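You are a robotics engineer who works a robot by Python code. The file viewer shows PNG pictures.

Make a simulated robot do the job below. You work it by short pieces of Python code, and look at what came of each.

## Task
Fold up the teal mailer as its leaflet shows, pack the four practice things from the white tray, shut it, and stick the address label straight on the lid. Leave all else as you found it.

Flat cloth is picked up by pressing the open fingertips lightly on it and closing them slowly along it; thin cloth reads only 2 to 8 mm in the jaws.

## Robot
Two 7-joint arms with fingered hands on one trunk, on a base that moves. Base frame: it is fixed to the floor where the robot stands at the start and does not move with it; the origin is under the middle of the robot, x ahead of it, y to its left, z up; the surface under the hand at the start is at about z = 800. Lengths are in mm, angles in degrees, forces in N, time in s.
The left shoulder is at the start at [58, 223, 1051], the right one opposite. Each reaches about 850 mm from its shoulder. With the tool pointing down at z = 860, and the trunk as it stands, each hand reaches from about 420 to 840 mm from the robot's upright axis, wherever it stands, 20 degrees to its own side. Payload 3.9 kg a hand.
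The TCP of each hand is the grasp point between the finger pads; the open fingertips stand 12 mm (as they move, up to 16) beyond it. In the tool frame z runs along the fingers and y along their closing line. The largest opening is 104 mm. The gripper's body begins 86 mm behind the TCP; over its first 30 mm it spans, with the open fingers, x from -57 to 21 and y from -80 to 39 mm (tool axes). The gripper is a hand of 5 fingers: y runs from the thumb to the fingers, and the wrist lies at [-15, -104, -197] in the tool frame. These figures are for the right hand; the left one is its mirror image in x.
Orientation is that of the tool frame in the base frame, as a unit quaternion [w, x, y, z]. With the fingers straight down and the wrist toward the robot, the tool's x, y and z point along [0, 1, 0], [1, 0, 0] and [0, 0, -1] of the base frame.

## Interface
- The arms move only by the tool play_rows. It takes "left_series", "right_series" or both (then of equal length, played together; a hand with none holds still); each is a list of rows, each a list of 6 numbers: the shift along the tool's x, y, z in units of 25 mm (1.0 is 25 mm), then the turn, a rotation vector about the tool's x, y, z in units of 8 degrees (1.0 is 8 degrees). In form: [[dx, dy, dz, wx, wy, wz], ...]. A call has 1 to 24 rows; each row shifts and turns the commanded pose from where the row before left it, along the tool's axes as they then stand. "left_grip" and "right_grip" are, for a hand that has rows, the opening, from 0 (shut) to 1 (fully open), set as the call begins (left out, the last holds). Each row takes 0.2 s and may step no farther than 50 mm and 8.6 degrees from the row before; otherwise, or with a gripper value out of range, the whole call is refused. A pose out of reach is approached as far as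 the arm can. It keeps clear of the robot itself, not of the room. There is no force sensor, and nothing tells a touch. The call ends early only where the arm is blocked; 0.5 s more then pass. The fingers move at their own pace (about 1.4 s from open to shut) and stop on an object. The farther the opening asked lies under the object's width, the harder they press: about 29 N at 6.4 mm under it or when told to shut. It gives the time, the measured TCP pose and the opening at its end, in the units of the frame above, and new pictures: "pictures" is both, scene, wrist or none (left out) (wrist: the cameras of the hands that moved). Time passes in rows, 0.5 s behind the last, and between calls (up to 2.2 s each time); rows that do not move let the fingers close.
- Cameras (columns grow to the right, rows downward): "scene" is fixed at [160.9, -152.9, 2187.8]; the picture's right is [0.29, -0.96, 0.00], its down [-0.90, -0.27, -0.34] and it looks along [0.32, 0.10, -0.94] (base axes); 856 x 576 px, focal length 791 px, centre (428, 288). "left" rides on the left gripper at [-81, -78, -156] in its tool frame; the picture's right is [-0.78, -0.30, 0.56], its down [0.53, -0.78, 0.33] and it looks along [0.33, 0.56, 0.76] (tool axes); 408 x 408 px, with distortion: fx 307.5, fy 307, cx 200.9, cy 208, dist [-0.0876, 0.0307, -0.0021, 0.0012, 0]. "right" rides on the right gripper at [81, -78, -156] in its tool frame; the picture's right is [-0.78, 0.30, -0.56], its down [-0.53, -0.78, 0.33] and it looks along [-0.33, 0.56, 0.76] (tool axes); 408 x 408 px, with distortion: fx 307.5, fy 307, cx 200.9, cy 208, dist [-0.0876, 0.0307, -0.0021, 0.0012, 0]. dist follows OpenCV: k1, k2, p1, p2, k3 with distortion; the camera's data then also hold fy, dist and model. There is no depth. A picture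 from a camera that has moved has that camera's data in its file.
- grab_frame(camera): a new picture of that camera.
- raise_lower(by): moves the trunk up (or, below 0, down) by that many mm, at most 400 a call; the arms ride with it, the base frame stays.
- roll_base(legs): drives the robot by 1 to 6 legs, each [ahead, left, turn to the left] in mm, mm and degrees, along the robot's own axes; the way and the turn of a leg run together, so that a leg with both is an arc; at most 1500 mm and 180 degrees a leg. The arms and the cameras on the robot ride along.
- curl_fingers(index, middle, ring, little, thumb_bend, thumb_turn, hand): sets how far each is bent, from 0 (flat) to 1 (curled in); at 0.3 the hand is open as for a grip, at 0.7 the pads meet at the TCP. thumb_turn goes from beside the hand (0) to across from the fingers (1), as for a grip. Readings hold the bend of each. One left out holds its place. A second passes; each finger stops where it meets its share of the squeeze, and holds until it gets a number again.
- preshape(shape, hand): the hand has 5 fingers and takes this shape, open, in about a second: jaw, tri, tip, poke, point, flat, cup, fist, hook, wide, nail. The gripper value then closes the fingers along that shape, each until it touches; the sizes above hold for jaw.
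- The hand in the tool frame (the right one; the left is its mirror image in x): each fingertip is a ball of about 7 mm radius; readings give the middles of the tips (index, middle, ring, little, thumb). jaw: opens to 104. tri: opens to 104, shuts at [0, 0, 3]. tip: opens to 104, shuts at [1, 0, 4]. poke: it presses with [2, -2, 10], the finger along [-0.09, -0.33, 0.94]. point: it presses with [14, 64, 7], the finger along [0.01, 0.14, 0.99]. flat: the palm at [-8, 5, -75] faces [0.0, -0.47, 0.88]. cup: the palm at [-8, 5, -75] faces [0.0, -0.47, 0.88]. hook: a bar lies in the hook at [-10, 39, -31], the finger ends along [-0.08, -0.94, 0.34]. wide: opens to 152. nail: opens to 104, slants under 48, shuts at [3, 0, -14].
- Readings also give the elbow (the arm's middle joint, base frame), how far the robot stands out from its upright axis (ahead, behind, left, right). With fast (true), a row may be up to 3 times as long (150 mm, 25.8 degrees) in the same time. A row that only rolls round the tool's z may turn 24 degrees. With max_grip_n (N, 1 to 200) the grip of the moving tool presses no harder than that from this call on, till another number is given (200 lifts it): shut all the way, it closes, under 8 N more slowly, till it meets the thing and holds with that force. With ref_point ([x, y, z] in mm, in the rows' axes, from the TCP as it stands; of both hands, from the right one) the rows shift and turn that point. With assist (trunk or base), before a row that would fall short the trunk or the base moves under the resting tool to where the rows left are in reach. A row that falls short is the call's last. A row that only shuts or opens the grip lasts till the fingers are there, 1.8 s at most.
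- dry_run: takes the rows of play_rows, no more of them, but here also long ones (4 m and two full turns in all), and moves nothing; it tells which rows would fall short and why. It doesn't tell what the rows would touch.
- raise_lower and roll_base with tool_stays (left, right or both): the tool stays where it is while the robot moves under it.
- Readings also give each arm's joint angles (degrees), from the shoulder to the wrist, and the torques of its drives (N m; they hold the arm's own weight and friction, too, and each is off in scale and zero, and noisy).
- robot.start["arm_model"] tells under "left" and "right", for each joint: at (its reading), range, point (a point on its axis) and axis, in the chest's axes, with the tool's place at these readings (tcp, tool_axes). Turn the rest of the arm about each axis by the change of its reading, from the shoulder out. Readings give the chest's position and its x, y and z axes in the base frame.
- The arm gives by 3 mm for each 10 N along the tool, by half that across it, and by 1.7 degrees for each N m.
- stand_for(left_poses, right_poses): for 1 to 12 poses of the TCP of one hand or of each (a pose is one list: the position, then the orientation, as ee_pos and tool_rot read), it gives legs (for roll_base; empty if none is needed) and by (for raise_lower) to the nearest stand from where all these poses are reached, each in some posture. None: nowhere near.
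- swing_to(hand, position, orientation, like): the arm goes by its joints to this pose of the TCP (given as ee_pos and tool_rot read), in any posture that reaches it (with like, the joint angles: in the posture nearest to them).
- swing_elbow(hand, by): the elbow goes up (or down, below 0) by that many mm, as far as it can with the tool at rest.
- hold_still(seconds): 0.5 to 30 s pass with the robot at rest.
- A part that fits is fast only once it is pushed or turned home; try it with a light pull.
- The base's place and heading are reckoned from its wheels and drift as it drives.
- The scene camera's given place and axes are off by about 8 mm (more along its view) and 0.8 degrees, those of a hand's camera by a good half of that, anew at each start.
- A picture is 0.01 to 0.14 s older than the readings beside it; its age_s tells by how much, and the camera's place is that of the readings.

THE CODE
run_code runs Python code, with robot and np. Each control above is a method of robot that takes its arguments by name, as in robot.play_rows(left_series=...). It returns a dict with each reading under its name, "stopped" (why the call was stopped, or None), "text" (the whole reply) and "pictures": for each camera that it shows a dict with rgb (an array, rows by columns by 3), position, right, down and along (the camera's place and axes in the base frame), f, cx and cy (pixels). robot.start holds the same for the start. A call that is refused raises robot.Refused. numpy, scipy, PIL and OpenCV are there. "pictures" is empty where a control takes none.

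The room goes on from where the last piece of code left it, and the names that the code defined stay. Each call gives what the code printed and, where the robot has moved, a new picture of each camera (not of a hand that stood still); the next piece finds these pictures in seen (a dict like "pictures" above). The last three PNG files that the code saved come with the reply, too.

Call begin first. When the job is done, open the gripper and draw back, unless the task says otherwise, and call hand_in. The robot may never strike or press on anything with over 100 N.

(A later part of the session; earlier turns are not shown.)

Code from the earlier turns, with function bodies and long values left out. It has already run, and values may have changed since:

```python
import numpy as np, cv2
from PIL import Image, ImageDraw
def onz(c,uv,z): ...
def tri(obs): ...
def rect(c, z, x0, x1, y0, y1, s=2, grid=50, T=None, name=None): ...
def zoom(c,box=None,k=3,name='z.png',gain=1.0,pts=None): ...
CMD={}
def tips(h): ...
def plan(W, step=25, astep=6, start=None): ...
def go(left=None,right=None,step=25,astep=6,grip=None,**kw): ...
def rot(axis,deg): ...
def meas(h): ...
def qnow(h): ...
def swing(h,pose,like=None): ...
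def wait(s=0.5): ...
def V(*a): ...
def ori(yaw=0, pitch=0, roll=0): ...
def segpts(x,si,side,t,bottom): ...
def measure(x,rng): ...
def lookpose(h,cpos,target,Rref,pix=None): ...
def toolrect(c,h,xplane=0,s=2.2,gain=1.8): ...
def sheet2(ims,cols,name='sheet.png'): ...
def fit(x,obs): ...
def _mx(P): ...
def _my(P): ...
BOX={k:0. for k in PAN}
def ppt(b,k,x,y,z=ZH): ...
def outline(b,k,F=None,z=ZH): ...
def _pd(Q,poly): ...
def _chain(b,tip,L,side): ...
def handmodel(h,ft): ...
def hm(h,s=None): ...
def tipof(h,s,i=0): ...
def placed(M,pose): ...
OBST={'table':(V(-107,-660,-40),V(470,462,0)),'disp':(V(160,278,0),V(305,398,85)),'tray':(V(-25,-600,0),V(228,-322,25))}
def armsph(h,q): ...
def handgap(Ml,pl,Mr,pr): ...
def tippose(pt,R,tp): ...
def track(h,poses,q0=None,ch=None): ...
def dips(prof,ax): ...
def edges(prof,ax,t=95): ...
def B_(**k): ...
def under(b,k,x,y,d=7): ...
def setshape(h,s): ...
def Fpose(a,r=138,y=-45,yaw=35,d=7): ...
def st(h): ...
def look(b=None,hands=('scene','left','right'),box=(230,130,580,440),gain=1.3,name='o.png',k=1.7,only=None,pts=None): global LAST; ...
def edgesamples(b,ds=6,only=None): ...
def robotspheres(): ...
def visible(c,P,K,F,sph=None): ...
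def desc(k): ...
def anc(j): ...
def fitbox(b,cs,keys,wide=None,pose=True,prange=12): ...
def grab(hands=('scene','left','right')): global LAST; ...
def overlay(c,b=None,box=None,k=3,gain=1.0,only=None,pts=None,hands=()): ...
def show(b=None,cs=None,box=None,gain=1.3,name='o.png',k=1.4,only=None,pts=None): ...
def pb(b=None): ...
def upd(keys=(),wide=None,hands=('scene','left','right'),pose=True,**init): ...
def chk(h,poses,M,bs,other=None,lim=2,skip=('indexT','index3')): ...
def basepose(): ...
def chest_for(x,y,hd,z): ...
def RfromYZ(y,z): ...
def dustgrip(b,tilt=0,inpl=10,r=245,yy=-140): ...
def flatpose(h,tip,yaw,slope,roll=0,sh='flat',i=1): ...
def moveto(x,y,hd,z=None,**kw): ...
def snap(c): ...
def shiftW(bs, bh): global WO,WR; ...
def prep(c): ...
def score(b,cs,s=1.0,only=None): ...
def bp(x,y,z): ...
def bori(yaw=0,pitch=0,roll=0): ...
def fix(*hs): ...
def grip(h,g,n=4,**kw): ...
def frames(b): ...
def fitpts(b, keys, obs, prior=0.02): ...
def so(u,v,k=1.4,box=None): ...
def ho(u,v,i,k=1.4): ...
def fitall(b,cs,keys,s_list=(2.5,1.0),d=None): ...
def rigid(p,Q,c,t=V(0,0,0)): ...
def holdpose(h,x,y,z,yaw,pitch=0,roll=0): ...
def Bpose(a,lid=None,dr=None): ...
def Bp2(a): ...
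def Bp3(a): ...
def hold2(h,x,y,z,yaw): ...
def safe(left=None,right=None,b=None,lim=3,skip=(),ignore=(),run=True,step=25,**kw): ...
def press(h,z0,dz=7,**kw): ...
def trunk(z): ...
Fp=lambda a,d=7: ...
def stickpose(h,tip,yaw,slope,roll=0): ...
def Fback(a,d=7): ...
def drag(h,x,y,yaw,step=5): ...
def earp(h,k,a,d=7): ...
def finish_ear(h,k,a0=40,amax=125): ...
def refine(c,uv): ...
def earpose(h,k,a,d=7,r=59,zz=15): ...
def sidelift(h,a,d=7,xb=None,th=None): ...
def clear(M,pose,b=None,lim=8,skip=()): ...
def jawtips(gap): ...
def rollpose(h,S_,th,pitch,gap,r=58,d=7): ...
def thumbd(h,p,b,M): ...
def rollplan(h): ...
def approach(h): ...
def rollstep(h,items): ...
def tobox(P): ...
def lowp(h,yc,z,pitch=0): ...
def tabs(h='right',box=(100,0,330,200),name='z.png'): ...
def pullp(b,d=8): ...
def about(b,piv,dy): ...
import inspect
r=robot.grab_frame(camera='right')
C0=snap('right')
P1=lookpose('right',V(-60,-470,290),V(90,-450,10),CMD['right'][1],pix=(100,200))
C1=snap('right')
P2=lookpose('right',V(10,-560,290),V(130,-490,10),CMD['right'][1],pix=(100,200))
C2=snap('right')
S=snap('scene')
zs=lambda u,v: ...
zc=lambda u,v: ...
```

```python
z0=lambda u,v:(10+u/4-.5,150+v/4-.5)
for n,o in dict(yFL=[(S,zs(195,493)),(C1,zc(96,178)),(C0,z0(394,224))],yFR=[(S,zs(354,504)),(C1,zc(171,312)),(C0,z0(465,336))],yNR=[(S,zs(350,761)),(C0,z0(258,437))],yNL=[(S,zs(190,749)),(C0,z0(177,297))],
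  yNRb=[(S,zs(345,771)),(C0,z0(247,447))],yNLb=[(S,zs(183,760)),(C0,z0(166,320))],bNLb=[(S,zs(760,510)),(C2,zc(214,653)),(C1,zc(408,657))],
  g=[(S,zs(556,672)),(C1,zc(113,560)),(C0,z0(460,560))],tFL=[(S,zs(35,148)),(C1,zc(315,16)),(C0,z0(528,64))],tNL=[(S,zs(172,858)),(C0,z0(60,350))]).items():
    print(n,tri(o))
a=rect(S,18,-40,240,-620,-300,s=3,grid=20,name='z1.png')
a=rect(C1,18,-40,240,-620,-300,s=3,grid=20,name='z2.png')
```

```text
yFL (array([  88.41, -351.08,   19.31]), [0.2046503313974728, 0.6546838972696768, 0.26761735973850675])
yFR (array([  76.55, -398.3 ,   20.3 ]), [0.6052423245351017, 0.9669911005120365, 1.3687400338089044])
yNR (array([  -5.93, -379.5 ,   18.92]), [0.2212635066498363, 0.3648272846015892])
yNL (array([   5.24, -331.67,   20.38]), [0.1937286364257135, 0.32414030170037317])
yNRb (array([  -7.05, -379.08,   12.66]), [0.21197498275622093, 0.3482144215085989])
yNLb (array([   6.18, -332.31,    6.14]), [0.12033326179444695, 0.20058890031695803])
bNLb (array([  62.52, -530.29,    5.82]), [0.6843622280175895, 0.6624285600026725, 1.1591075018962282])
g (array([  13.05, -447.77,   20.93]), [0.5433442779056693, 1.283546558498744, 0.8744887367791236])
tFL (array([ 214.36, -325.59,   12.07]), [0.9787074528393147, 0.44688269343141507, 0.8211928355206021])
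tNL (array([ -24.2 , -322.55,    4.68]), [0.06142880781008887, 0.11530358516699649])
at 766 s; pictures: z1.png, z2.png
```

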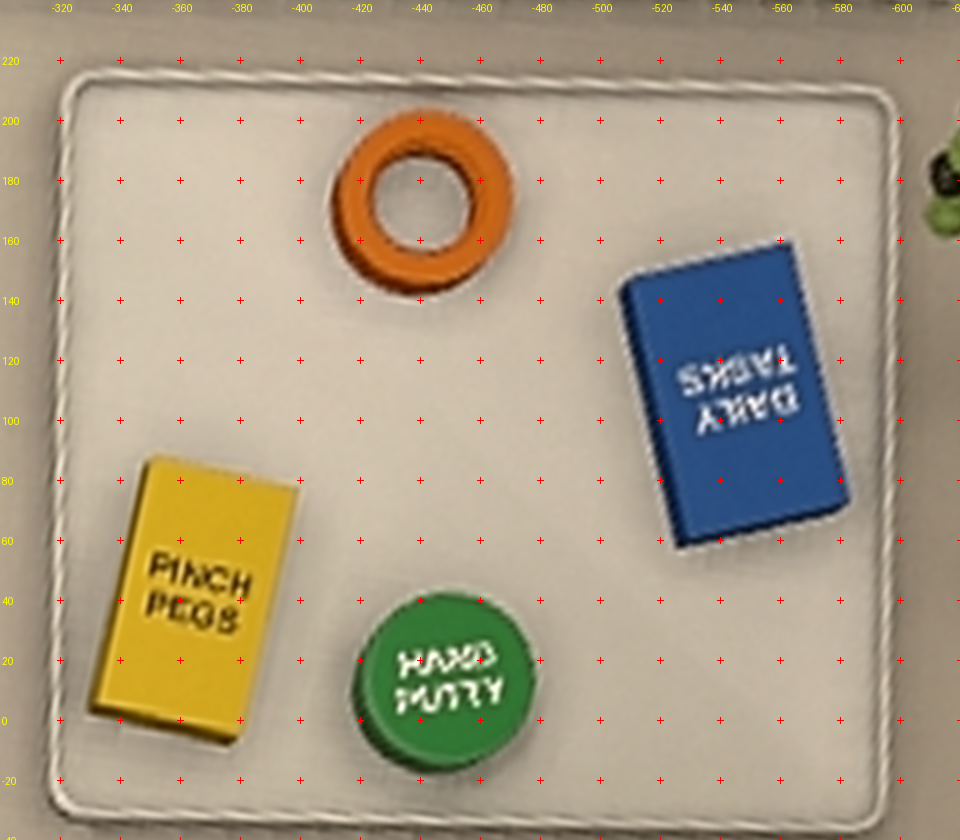

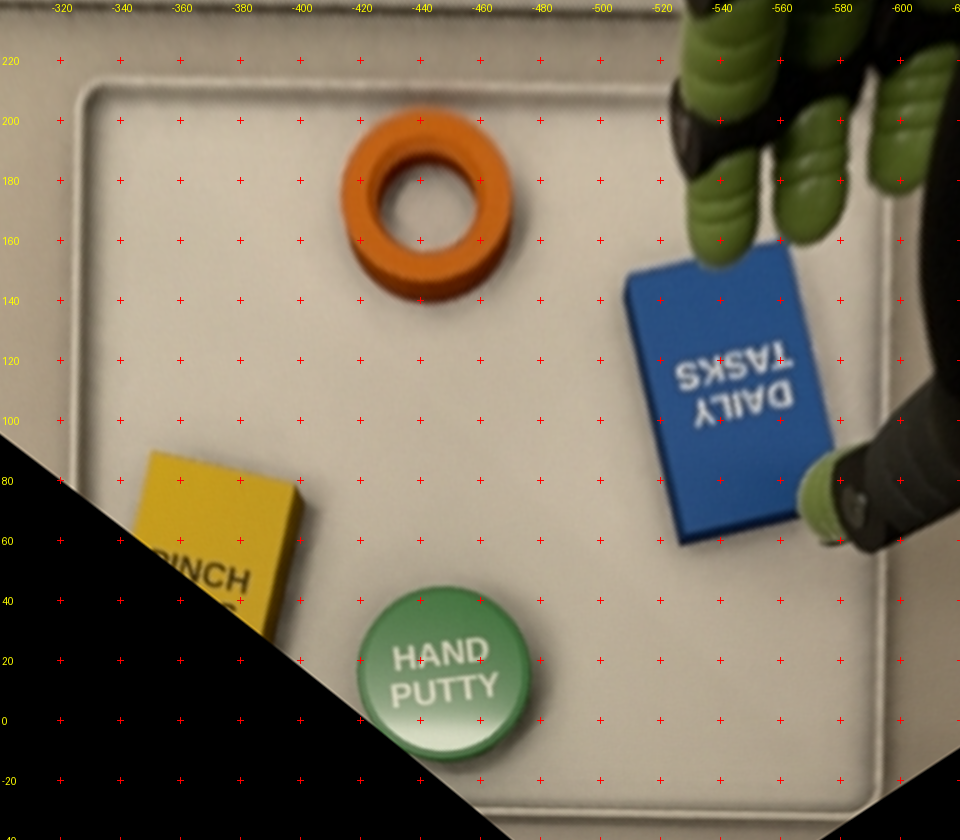

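```python
OBJ=dict(yellow=dict(c=V(41.1,-365.1,0),yaw=-13,L=85,W=49,top=19.5),blue=dict(c=V(110.8,-546.6,0),yaw=13.4,L=87,W=53.5,top=17.5),green=dict(c=V(13.5,-447.7,0),D=57,top=22),ring=dict(c=V(175,-442,0),D=57,top=16.5))
OBST['tray']=(V(-33,-597,0),V(214,-321,11))
safe(right=[(V(0,-470,170),ori(0,0))],step=40)
moveto(-495,-130,0,360)
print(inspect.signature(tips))
setshape('right','tri')
for g in (100,86,70,57):
    grip('right',g/104); r=wait(.8); p,R=meas('right'); T=np.array(tips('right')); print(g,np.round((T-p)@R,1).tolist())
```

```text
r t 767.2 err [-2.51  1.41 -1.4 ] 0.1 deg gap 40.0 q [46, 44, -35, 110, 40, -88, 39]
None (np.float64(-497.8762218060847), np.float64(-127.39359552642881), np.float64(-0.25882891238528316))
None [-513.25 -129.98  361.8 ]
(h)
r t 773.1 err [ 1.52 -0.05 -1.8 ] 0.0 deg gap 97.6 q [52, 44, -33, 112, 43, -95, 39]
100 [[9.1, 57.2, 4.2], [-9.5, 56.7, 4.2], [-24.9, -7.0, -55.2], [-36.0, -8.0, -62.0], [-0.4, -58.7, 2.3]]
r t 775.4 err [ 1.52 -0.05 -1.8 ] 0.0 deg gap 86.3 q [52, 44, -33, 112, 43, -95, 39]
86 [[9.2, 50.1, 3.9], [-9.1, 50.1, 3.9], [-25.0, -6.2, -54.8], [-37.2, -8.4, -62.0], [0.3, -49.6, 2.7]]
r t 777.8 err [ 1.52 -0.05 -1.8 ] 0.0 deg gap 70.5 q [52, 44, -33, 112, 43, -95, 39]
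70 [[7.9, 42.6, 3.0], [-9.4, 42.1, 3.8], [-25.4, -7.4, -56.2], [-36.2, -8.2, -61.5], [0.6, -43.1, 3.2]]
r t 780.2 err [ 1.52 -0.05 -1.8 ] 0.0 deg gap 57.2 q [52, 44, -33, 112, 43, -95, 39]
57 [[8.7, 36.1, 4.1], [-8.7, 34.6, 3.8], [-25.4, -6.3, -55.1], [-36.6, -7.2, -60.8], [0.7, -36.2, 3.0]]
at 781 s; pictures: scene, right, left
```

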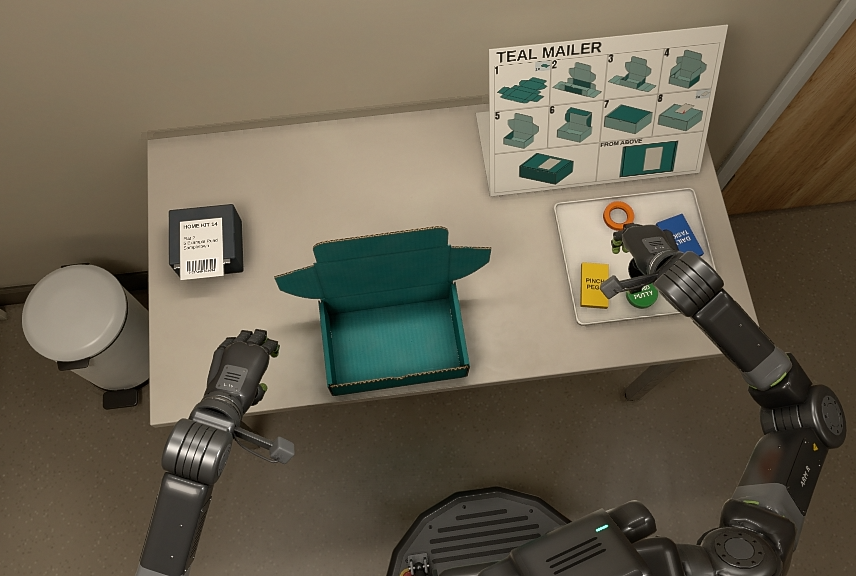

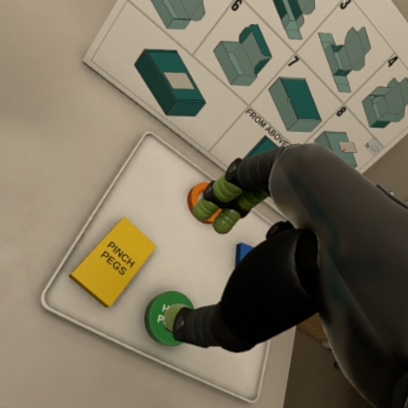

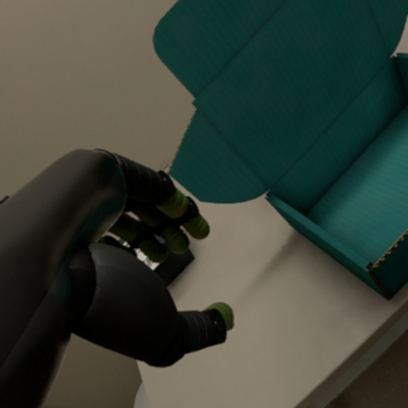

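```python
print({k:v for k,v in robot.start['arm_model']['right'].items() if k!='joints'}.keys() if isinstance(robot.start['arm_model']['right'],dict) else None)
trunk(430)
def outline(o):
    if 'D' in o: return np.array([o['c']+V(np.cos(a),np.sin(a),0)*o['D']/2+V(0,0,o['top']) for a in np.linspace(0,2*np.pi,16,endpoint=False)])
    Q=rot([0,0,1],o['yaw']); return np.array([o['c']+Q@V(sx*o['L']/2,sy*o['W']/2,o['top']) for sx in (-1,0,1) for sy in (-1,0,1)])
def gp(o,z,yaw=None): return (o['c']+V(0,0,z),ori(o['yaw'] if yaw is None else yaw,0))
o=OBJ['blue']
safe(right=[gp(o,120),gp(o,50)],grip={'right':1},step=35); fix('right'); st('right')
c=snap('right'); zoom(c,(60,130,330,400),3,'z1.png',pts=outline(o))
for n,P in dict(pl=[(bp(0,-62,130),ori(0,0)),(bp(0,-62,17),ori(0,0))],pl2=[(bp(0,64,130),ori(0,0)),(bp(0,64,17),ori(0,0))]).items():
    print(n,[ (q,e) for q,e in track('right',plan({'right':[gp(o,130)]+P},60,15)['right'])][-4:]); print(clear(hm('right'),P[1],BOX,lim=12))
```

```text
dict_keys(['at', 'range', 'point', 'axis', 'slides', 'tcp', 'tool_axes'])
None [-525.02 -129.85  429.4 ]
r t 785.6 err [ 0.94 -2.32  2.6 ] 0.4 deg gap 97.6 q [47, 40, -32, 54, 62, -54, -21]
r err [ 0.55  0.84 -1.  ] tips [[164.9, -523.7, 45.8], [54.0, -559.4, 49.2]] tq [14.11, 7.11, 3.8, 4.69, 0.14, 0.56, 0.02]
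pl [([48, 4, -56, 93, 12, -95, 55], 0.0), ([49, -4, -60, 87, 8, -96, 60], 0.1), ([45, -3, -62, 83, 5, -89, 62], 0.0), ([42, -3, -65, 76, 3, -81, 64], 0.0)]
{'base:index3': 10.4, 'base:indexT': 4.2, 'base:middle3': 9.3, 'base:middleT': 3.3, 'base:thumbT': 5.8, 'F:thumb1': 11.1, 'F:thumb2': 7.3, 'F:thumb3': 7.3, 'F:thumbT': 9.0, 'B:index2': 11.7, 'B:index3': 11.7, 'B:indexT': 11.7, 'B:middle1': 5.2, 'B:middle2': 3.9, 'B:middle3': 3.9, 'B:middleT': 10.6, 'EBR:little1': 6.8, 'EBR:little2': 7.7, 'EFR:little2': 11.2, 'EFR:little3': 11.2, 'SR:little1': 9.7, 'SR:little2': 11.8, 'PR:little1': 2.7, 'PR:little3': 9.6, 'PR:littleT': 7.9, 'PR:palm': 7.9, 'IR:little1': 2.7, 'IR:little2': 4.6, 'IR:little3': 7.5, 'IR:littleT': 7.7, 'IR:palm': 7.9, 'table:indexT': 7.2, 'table:middleT': 6.3, 'table:thumbT': 8.8}
pl2 [([53, -15, -61, 71, 7, -91, 61], 0.1), ([74, -21, -88, 58, 36, -81, 82], 0.3), ([67, -21, -90, 54, 30, -76, 82], 4.0), ([55, -21, -80, 47, 14, -73, 77], 31.5)]
{'base:index3': 10.4, 'base:indexT': 4.2, 'base:middle3': 9.3, 'base:middleT': 3.3, 'base:thumbT': 5.8, 'F:thumb1': 11.1, 'F:thumb2': 7.3, 'F:thumb3': 7.3, 'F:thumbT': 9.0, 'B:index2': 11.7, 'B:index3': 11.7, 'B:indexT': 11.7, 'B:middle1': 5.2, 'B:middle2': 3.9, 'B:middle3': 3.9, 'B:middleT': 10.6, 'table:indexT': 7.2, 'table:middleT': 6.3, 'table:thumbT': 8.8}
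at 786 s; pictures: scene, right, z1.png
```

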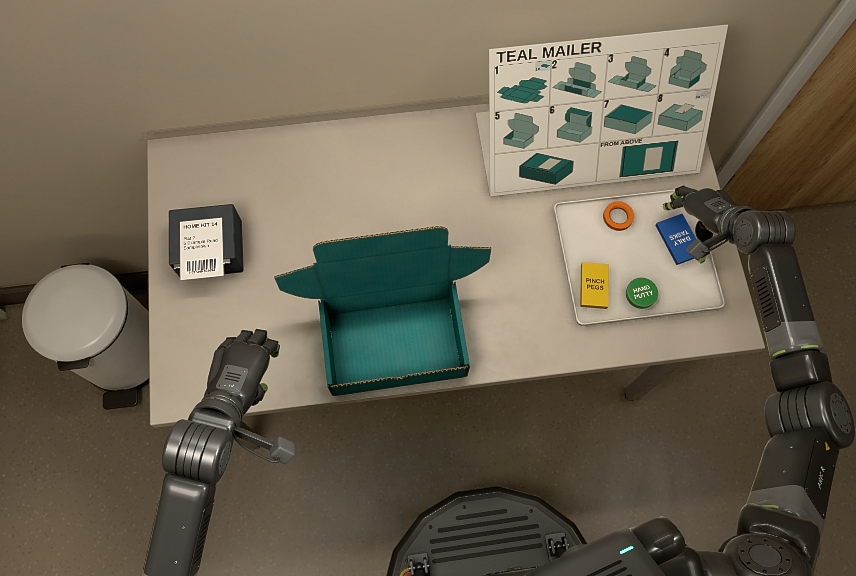

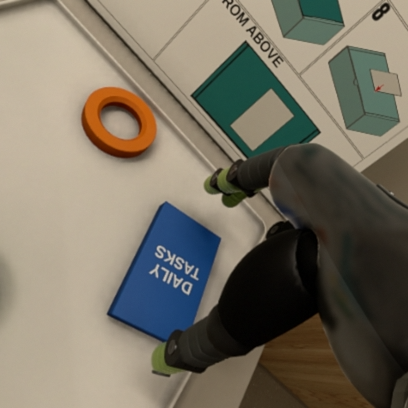

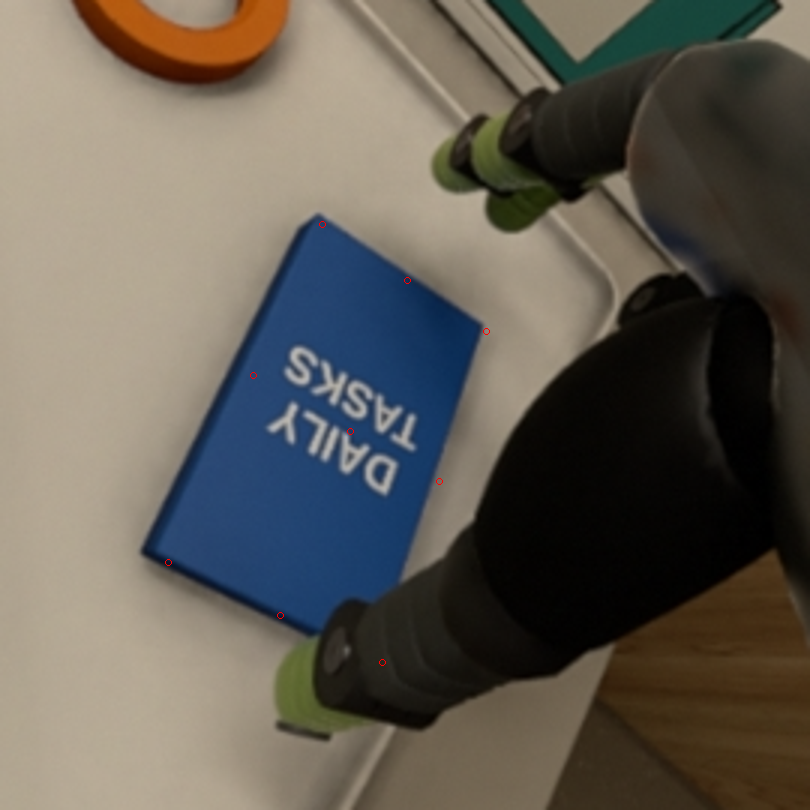

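```python
zz=lambda u,v:(60+u/3-.5,130+v/3-.5)
ms=np.array([onz(c,zz(*uv),17.5) for uv in [(319,213),(484,325),(153,553)]]); ex=outline(o)[[8,6,2]]
d=(ms-ex).mean(0); print(ms-ex,d)
o['c']=o['c']+V(d[0],d[1],0)
go(right=[gp(o,35)],step=10); fix('right')
go(right=[gp(o,16)],step=8); fix('right'); st('right')
go(right=[CMD['right']]*5,grip={'right':0},max_grip_n=10); wait(.5); st('right')
go(right=[gp(o,24),gp(o,60)],step=10); st('right')
```

```text
[[ 1.7   2.63  0.  ]
 [ 0.97  1.78  0.  ]
 [-0.43  3.63  0.  ]] [0.74 2.68 0.  ]
r t 789.1 err [-1.44 -0.03  0.4 ] 0.4 deg gap 97.6 q [46, 38, -32, 52, 61, -53, -21]
r t 790.6 err [ 1.81  0.53 -1.1 ] 0.4 deg gap 97.6 q [46, 37, -32, 49, 61, -50, -24]
r err [-0.44  1.15 -0.3 ] tips [[164.5, -520.2, 12.9], [53.9, -556.9, 15.5]] tq [14.87, 7.16, 3.54, 4.22, 0.22, 0.4, -0.04]
r t 793.2 err [-0.26  1.07  0.  ] 0.3 deg gap 85.4 q [46, 37, -32, 49, 62, -50, -24]
r err [-0.26  1.07  0.  ] tips [[159.2, -522.2, 11.9], [65.0, -554.2, 13.2]] tq [14.5, 7.45, 3.38, 4.2, 0.18, 0.43, -0.02]
r t 795.3 err [-1.12  1.81 -0.1 ] 0.2 deg gap 85.4 q [47, 40, -32, 56, 60, -56, -18]
r err [-1.12  1.81 -0.1 ] tips [[158.3, -521.5, 55.7], [63.1, -553.2, 57.4]] tq [14.78, 6.85, 4.46, 3.95, 0.42, 0.76, -0.15]
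at 795 s; pictures: scene, right
```

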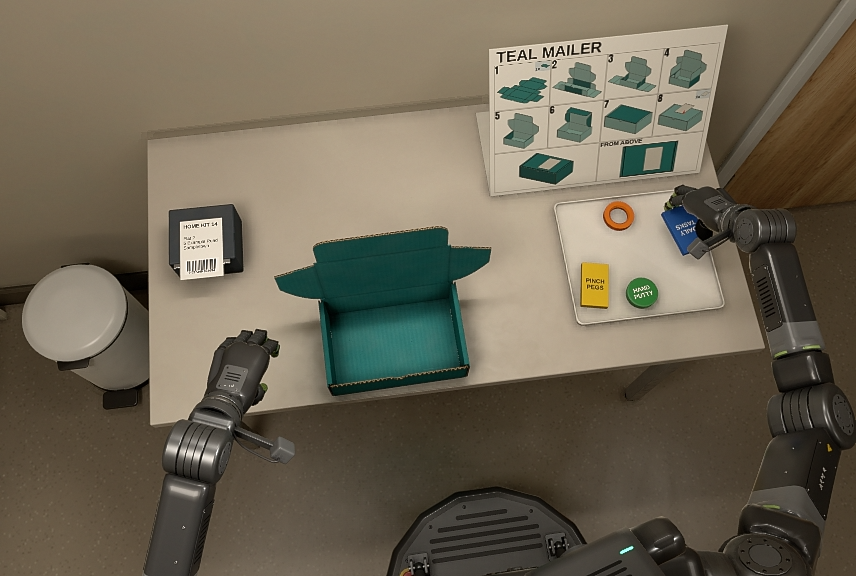

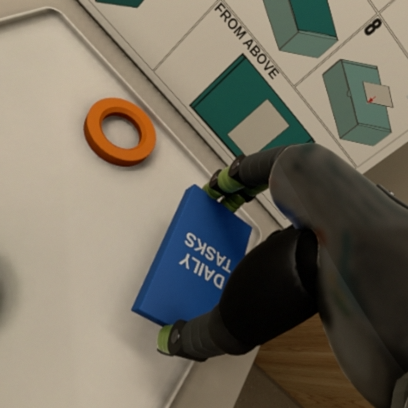

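```python
safe(right=[gp(o,110),(V(-20,-330,125),ori(10,0)),(V(-40,-150,125),ori(0,0)),(bp(-15,-58,120),ori(BOX['yaw'],0))],step=30,lim=8)
fix('right'); wait(.5)
grab(); upd([],hands=('right',)); show(BOX)
```

```text
r t 800.1 err [-3.14 -1.17 -1.4 ] 0.3 deg gap 85.5 q [48, -3, -62, 91, 8, -98, 63]
{'F': 88.5, 'B': 88.5, 'lid': -2.0, 'EBL': 90.0, 'EFL': 90.0, 'SL': 89.0, 'PL': 90.0, 'IL': 90.0, 'EBR': 90.0, 'EFR': 90.0, 'SR': 89.0, 'PR': 90.0, 'IR': 90.0, 'x': -15.4, 'y': 19.6, 'yaw': 0.3}
at 801 s; pictures: scene, right, o.png
```

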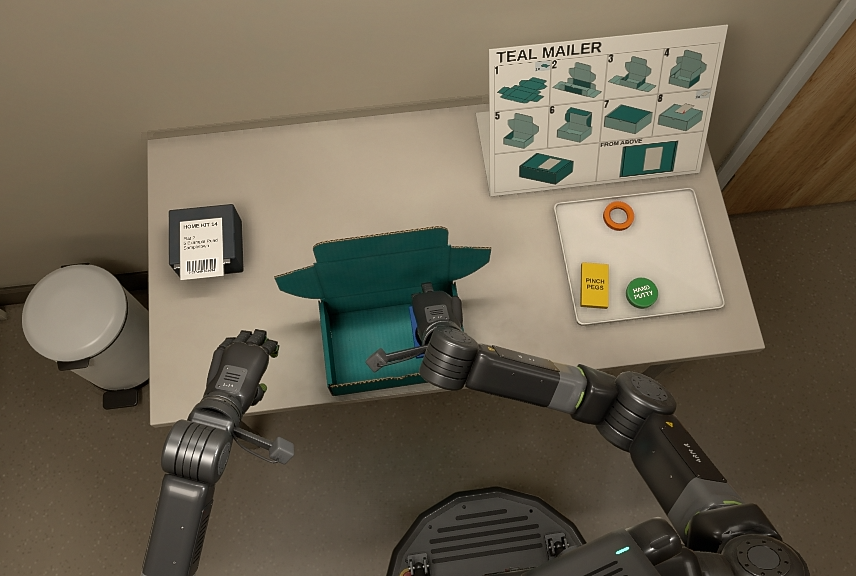

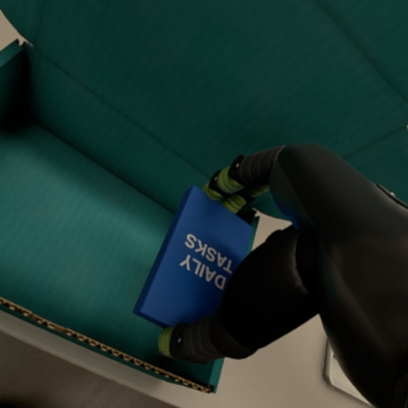

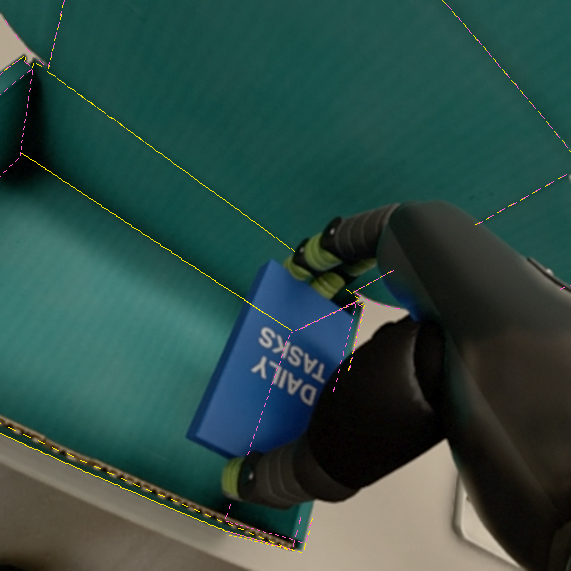

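```python
def pl(x,y,z,yaw=0): return (bp(x,y,z),ori(BOX['yaw']+yaw,0))
go(right=[pl(0,-58,115)]); fix('right')
safe(right=[pl(0,-58,60),pl(0,-58,26)],step=15,lim=1); fix('right'); st('right')
go(right=[pl(0,-58,16.5)],step=5); st('right')
grip('right',96/104,n=5); wait(.6); st('right')
go(right=[pl(0,-58,45)],step=10); go(right=[pl(0,-58,110),pl(-20,-58,125)],step=25)
grab(); upd([],hands=('right',))
```

```text
r t 802.0 err [ 0.28  0.99 -1.1 ] 0.4 deg gap 82.3 q [53, -1, -66, 87, 14, -93, 66]
r t 804.4 err [-0.05  1.7   0.6 ] 0.2 deg gap 82.3 q [47, -1, -71, 78, 9, -82, 69]
r err [-0.42 -0.01  0.7 ] tips [[35.8, -29.3, 23.1], [-64.8, -39.3, 24.1]] tq [13.47, -5.47, 4.21, 4.78, -1.08, 0.33, 0.07]
r t 806.3 err [-0.17 -1.12  0.7 ] 0.3 deg gap 82.3 q [46, -1, -71, 77, 8, -80, 69]
r err [-0.17 -1.12  0.7 ] tips [[36.0, -30.4, 13.6], [-64.5, -40.5, 14.6]] tq [13.94, -5.39, 4.1, 4.62, -1.05, 0.26, 0.03]
r t 808.3 err [-0.12 -1.25  1.1 ] 0.3 deg gap 93.2 q [46, -1, -71, 77, 8, -80, 69]
r err [-0.03 -1.3   1.1 ] tips [[39.4, -29.3, 13.2], [-70.8, -40.9, 15.1]] tq [13.4, -4.18, 4.42, 4.9, -1.0, 0.26, -0.03]
r t 810.0 err [ 1.57 -0.95  0.4 ] 0.3 deg gap 93.2 q [48, -1, -69, 80, 9, -84, 68]
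r t 811.2 err [-0.77 -1.81 -0.6 ] 0.3 deg gap 93.2 q [52, -1, -66, 92, 13, -97, 67]
{'F': 88.5, 'B': 88.5, 'lid': -2.0, 'EBL': 90.0, 'EFL': 90.0, 'SL': 89.0, 'PL': 90.0, 'IL': 90.0, 'EBR': 90.0, 'EFR': 90.0, 'SR': 89.0, 'PR': 90.0, 'IR': 90.0, 'x': -16.2, 'y': 20.8, 'yaw': 0.1}
at 811 s; pictures: scene, right
```

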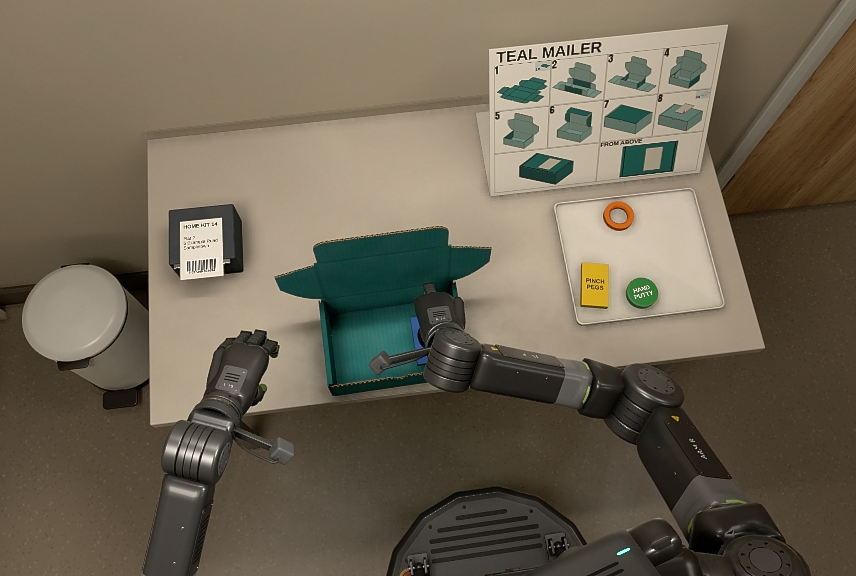

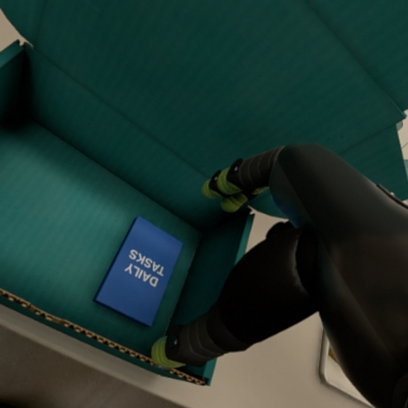

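```python
print('blue in box',[np.round(tobox(onz(LAST['right'],uv,17.5)),1) for uv in [(139,216),(183,241),(151,325),(99,301)]] if True else '')
safe(right=[(V(-40,-200,125),ori(0,0)),(V(0,-440,125),ori(-5,0))],step=40,grip={'right':1})
moveto(-490,-45,0)
o=OBJ['yellow']
safe(right=[gp(o,110),gp(o,50)],step=35); fix('right'); st('right')
c=snap('right'); zoom(c,(60,130,330,400),3,'z1.png',pts=outline(o))
P=[pl(0,62,130),pl(0,62,17)]
print([ (q,e) for q,e in track('right',plan({'right':[gp(o,130)]+P},60,15)['right'])][-4:])
```

```text
blue in box [array([ 42.4, -36.5,  17.5]), array([ 45.3, -89.3,  17.5]), array([-43.8, -90.7,  17.5]), array([-45.4, -39.4,  17.5])]
r t 814.3 err [-0.85 -1.4   2.9 ] 0.2 deg gap 98.6 q [41, 57, -44, 108, 41, -71, 46]
None (np.float64(-491.45204204095234), np.float64(-48.159196971601176), np.float64(-0.5588289123852839))
r t 817.4 err [-1.32 -0.27 -0.6 ] 0.1 deg gap 98.6 q [38, 48, -47, 94, 30, -66, 51]
r err [0.95 0.32 0.  ] tips [[101.7, -369.4, 47.3], [-17.3, -350.9, 49.4]] tq [11.77, 5.83, 5.44, 3.34, -0.9, 0.57, -0.03]
[([54, 0, -65, 89, 15, -97, 67], 0.0), ([55, -8, -67, 81, 14, -95, 68], 0.0), ([51, -7, -71, 77, 11, -88, 70], 0.0), ([48, -8, -73, 70, 8, -80, 72], 0.1)]
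at 819 s; pictures: scene, right, left, z1.png
```

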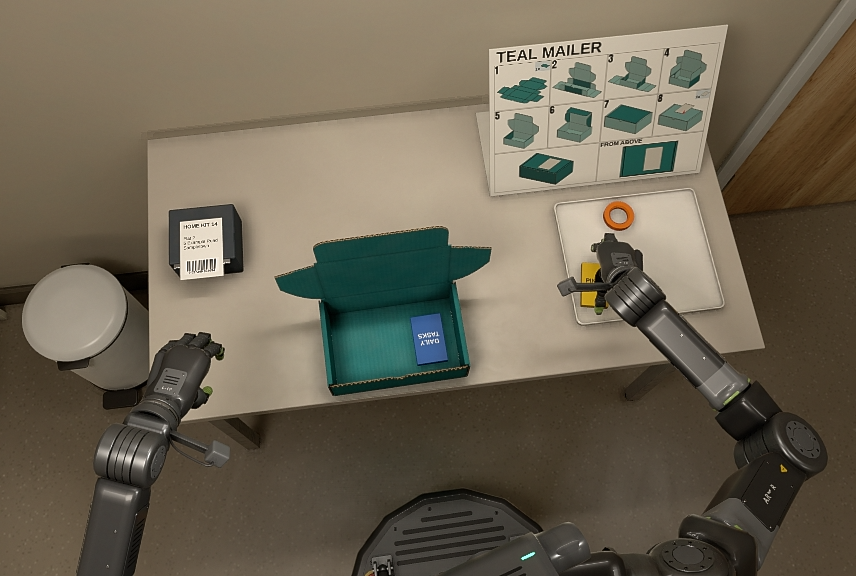

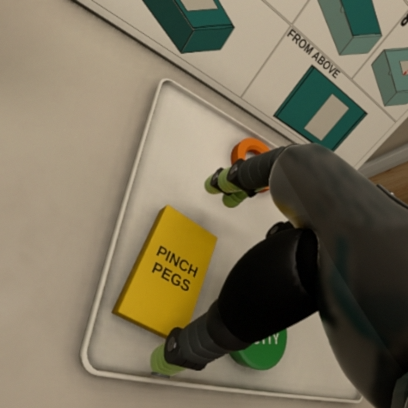

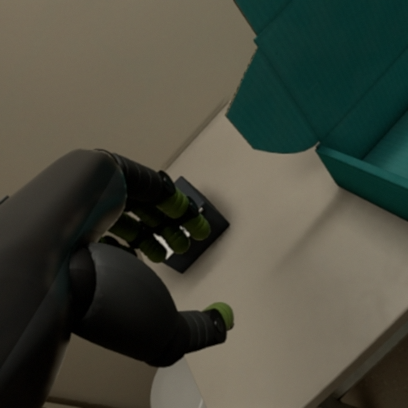

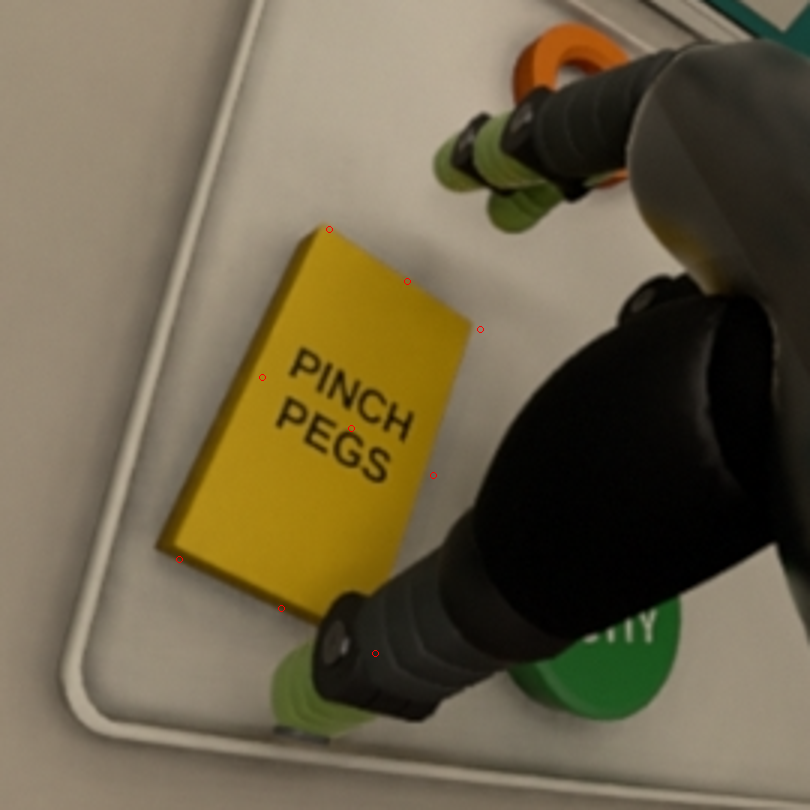

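```python
ms=np.array([onz(c,zz(*uv),19.5) for uv in [(324,223),(473,321),(169,549)]]); ex=outline(o)[[8,6,2]]
d=(ms-ex).mean(0); print(ms-ex,d)
o['c']=o['c']+V(d[0],d[1],0)
go(right=[gp(o,35)]*3,step=10,grip={'right':97/104}); fix('right'); st('right')
go(right=[gp(o,16.5)],step=8); fix('right'); st('right')
go(right=[CMD['right']]*5,grip={'right':0},max_grip_n=10); wait(.5); st('right')
go(right=[gp(o,24),gp(o,60)],step=10); st('right')
c1=snap('right'); Image.fromarray(c1['rgb']).save('z1.png')
safe(right=[gp(o,120),(V(-40,-200,128),ori(0,0)),(V(-40,0,128),ori(0,0)),pl(-15,62,120)],step=30,lim=8)
fix('right'); wait(.5)
grab(); upd([],hands=('right',)); show(BOX)
```

```text
[[1.04 1.89 0.  ]
 [1.46 2.65 0.  ]
 [1.5  2.6  0.  ]] [1.33 2.38 0.  ]
r t 819.4 err [ 0.61  1.68 -1.6 ] 0.1 deg gap 96.3 q [37, 46, -47, 92, 28, -64, 52]
r err [-0.22 -1.25  1.8 ] tips [[98.9, -367.9, 33.4], [-13.3, -351.2, 34.6]] tq [11.07, 7.26, 5.84, 4.11, -0.66, 0.43, -0.06]
r t 820.9 err [-1.16 -1.36  1.4 ] 0.1 deg gap 96.2 q [36, 46, -48, 90, 27, -62, 52]
r err [ 1.69 -0.49  0.3 ] tips [[100.8, -367.1, 13.4], [-11.4, -350.4, 14.6]] tq [12.16, 6.35, 5.67, 3.28, -0.8, 0.4, 0.0]
r t 823.3 err [ 1.69 -0.49  0.4 ] 0.1 deg gap 79.7 q [36, 45, -48, 90, 27, -62, 52]
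r err [ 1.69 -0.49  0.3 ] tips [[91.1, -366.2, 12.1], [-1.6, -353.2, 13.4]] tq [11.57, 6.28, 5.64, 3.75, -0.84, 0.51, 0.04]
r t 825.3 err [0.83 1.9  1.6 ] 0.5 deg gap 78.5 q [39, 48, -47, 95, 30, -68, 51]
r err [0.83 1.9  1.6 ] tips [[90.2, -363.4, 57.0], [-2.6, -351.3, 58.1]] tq [12.34, 6.99, 6.29, 3.58, -0.69, 0.52, -0.03]
r t 829.7 err [-3.65 -0.42 -0.8 ] 0.4 deg gap 78.3 q [57, -5, -74, 86, 18, -95, 74]
{'F': 88.5, 'B': 88.5, 'lid': -2.0, 'EBL': 90.0, 'EFL': 90.0, 'SL': 89.0, 'PL': 90.0, 'IL': 90.0, 'EBR': 90.0, 'EFR': 90.0, 'SR': 89.0, 'PR': 90.0, 'IR': 90.0, 'x': -14.0, 'y': 19.5, 'yaw': 0.1}
at 832 s; pictures: scene, right, z1.png, o.png
```

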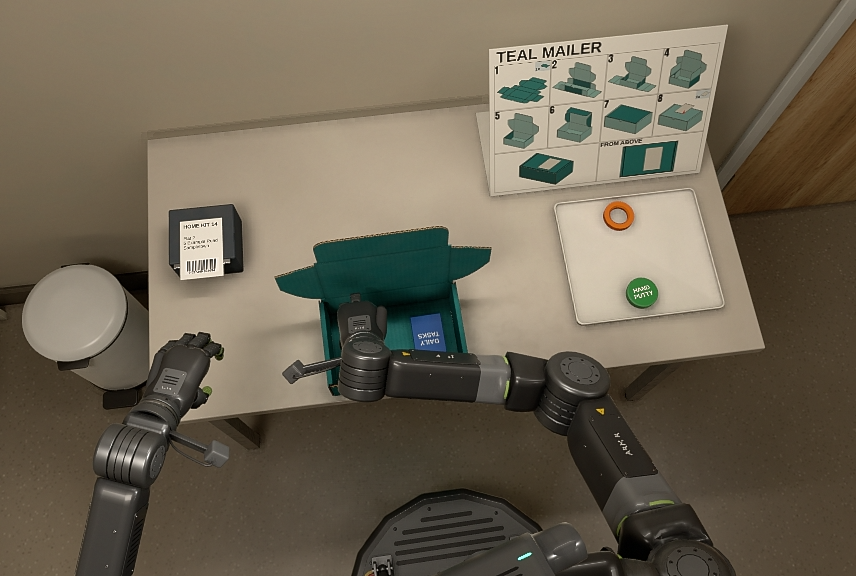

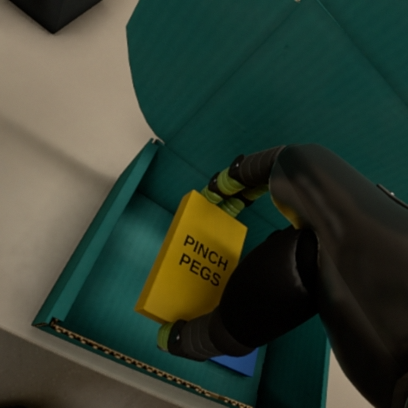

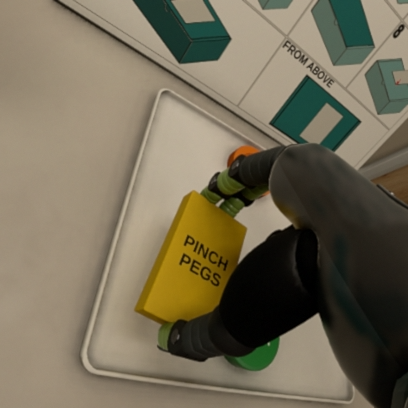

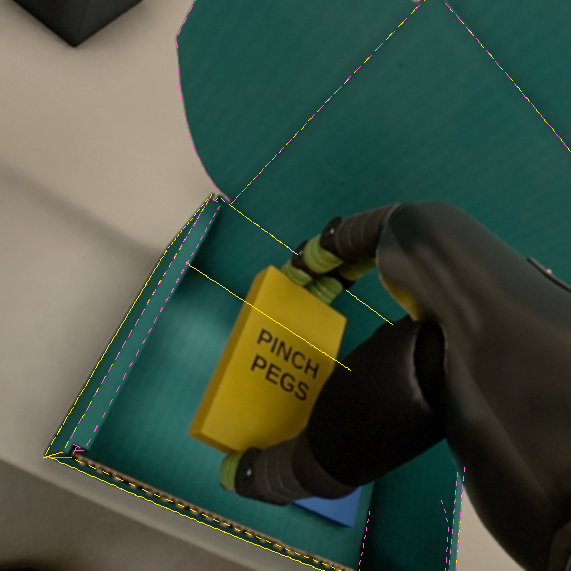

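```python
go(right=[pl(0,62,115)]); fix('right')
safe(right=[pl(0,62,60),pl(0,62,26)],step=15,lim=1); fix('right'); st('right')
go(right=[pl(0,62,16.5)],step=5); st('right')
grip('right',94/104,n=5); wait(.6); st('right')
go(right=[pl(0,62,45)],step=10); go(right=[pl(0,62,110),pl(-20,30,125)],step=25)
c1=snap('right'); Image.fromarray(c1['rgb']).save('z2.png')
o=OBJ['green']; o['c']=V(14.5,-445.5,0); o['yaw']=35
safe(right=[(V(-40,-200,125),ori(10,0)),gp(o,115),gp(o,52)],step=35,grip={'right':72/104}); fix('right'); st('right')
c=snap('right'); zoom(c,(60,130,330,400),3,'z1.png',pts=outline(o))
```

```text
r t 832.2 err [2.19 0.18 0.3 ] 0.3 deg gap 78.3 q [62, -5, -77, 81, 23, -91, 76]
r t 834.5 err [ 1.13 -0.2   0.2 ] 0.5 deg gap 78.3 q [61, -5, -90, 73, 24, -78, 84]
r err [-0.86 -1.36  1.1 ] tips [[31.4, 87.8, 22.6], [-61.9, 79.6, 23.5]] tq [14.26, -4.49, 5.17, 3.02, -1.17, 0.08, -0.02]
r t 835.8 err [-1.15  1.32  1.1 ] 0.4 deg gap 78.3 q [60, -5, -90, 72, 23, -77, 85]
r err [-1.15  1.32  1.1 ] tips [[31.1, 90.5, 13.0], [-62.1, 82.3, 14.1]] tq [13.98, -5.04, 5.15, 3.0, -1.22, 0.14, -0.03]
r t 837.8 err [-1.05  1.05  0.7 ] 0.4 deg gap 93.0 q [60, -5, -90, 72, 23, -77, 85]
r err [-1.14  1.09  0.7 ] tips [[38.5, 91.8, 12.7], [-70.0, 83.1, 14.2]] tq [13.95, -4.85, 5.15, 3.71, -0.98, 0.04, -0.05]
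r t 839.5 err [-0.84 -0.38  0.9 ] 0.5 deg gap 93.0 q [62, -4, -88, 75, 24, -81, 84]
r t 841.0 err [-2.02 -0.17  0.5 ] 0.4 deg gap 93.0 q [69, 3, -86, 93, 32, -91, 86]
r t 845.9 err [-5.04 -0.77  0.2 ] 0.5 deg gap 75.5 q [63, 66, -84, 79, 105, -36, -36]
r err [ 1.63  1.4  -0.7 ] tips [[45.6, -412.3, 47.1], [-19.6, -469.7, 48.3]] tq [12.31, 5.69, 6.45, 0.93, 0.2, 0.63, 0.08]
at 846 s; pictures: scene, right, z2.png, z1.png
```

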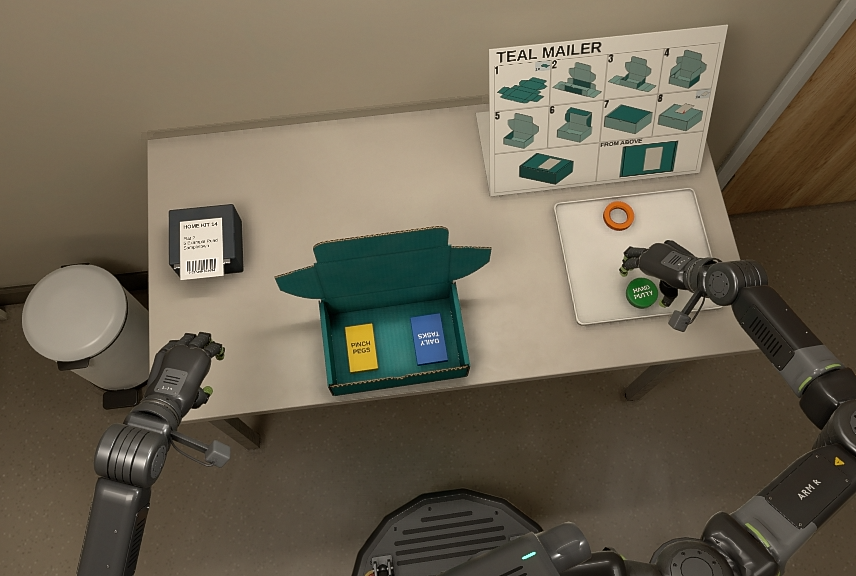

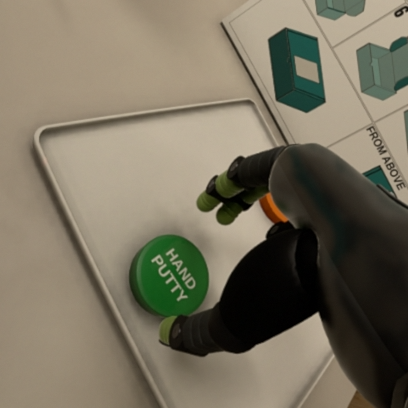

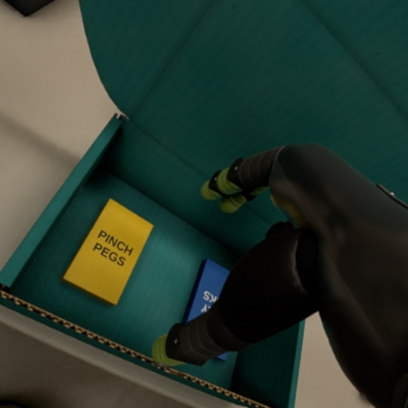

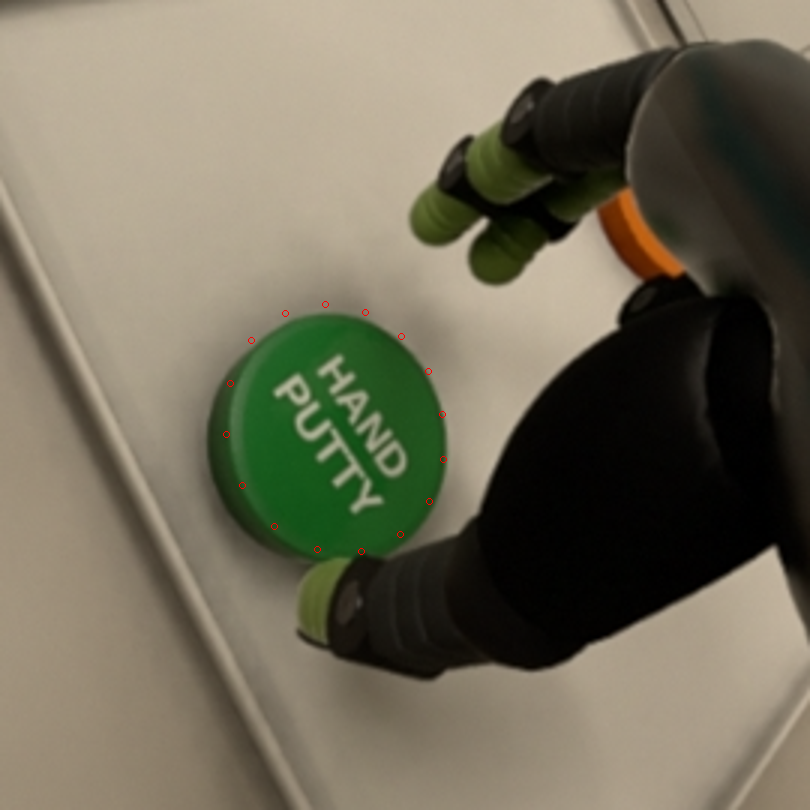

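```python
print('yellow in box',[np.round(tobox(onz(c1,uv,19.5)),1) for uv in [(111,199),(154,226),(116,304),(67,280)]])
o['c']=V(13.8,-447.2,0); o['yaw']=48
go(right=[gp(o,40)],step=10); fix('right'); st('right')
go(right=[gp(o,17)],step=8); fix('right'); st('right')
go(right=[CMD['right']]*5,grip={'right':0},max_grip_n=10); wait(.5); st('right')
go(right=[gp(o,25),gp(o,60)],step=10); st('right')
c1=snap('right'); Image.fromarray(c1['rgb']).save('z1.png')
safe(right=[gp(o,120),(V(-40,-200,128),ori(10,0)),pl(0,1,120)],step=30,lim=8)
fix('right'); wait(.5)
grab(); upd([],hands=('right',)); show(BOX)
```

```text
yellow in box [array([40.4, 85.1, 19.5]), array([40.2, 36.3, 19.5]), array([-42.6,  37.7,  19.5]), array([-43.1,  82.7,  19.5])]
r t 847.4 err [ 2.24  0.81 -1.6 ] 0.5 deg gap 75.5 q [61, 62, -81, 69, 117, -44, -60]
r err [-0.95 -0.56  0.8 ] tips [[34.4, -410.2, 36.4], [-16.2, -480.8, 38.0]] tq [11.82, 7.06, 6.02, 1.4, 0.49, 0.42, 0.05]
r t 849.0 err [ 0.26 -0.57  0.3 ] 0.2 deg gap 75.5 q [59, 60, -80, 66, 118, -44, -62]
r err [-0.    1.21  1.3 ] tips [[35.3, -408.4, 13.9], [-15.3, -479.0, 15.5]] tq [11.74, 5.81, 5.94, 1.42, 0.62, 0.38, 0.0]
r t 851.9 err [0.18 1.12 1.4 ] 0.4 deg gap 49.2 q [59, 60, -80, 66, 118, -44, -63]
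r err [0.18 1.12 1.3 ] tips [[25.6, -419.2, 13.8], [-11.4, -474.0, 15.7]] tq [12.97, 6.68, 5.65, 1.74, 0.72, 0.37, -0.05]
r t 853.9 err [-0.61  0.17 -0.9 ] 0.4 deg gap 49.2 q [62, 63, -80, 71, 115, -47, -57]
r err [-0.61  0.17 -0.9 ] tips [[24.8, -420.2, 54.6], [-12.1, -475.0, 56.5]] tq [12.97, 6.82, 6.59, 1.42, 0.6, 0.32, 0.07]
r t 858.4 err [-2.82 -0.21 -0.8 ] 0.5 deg gap 47.8 q [71, 8, -87, 93, 34, -87, 84]
{'F': 88.5, 'B': 88.5, 'lid': -2.0, 'EBL': 90.0, 'EFL': 90.0, 'SL': 89.0, 'PL': 90.0, 'IL': 90.0, 'EBR': 90.0, 'EFR': 90.0, 'SR': 89.0, 'PR': 90.0, 'IR': 90.0, 'x': -12.6, 'y': 19.1, 'yaw': 0.2}
at 860 s; pictures: scene, right, z1.png, o.png
```

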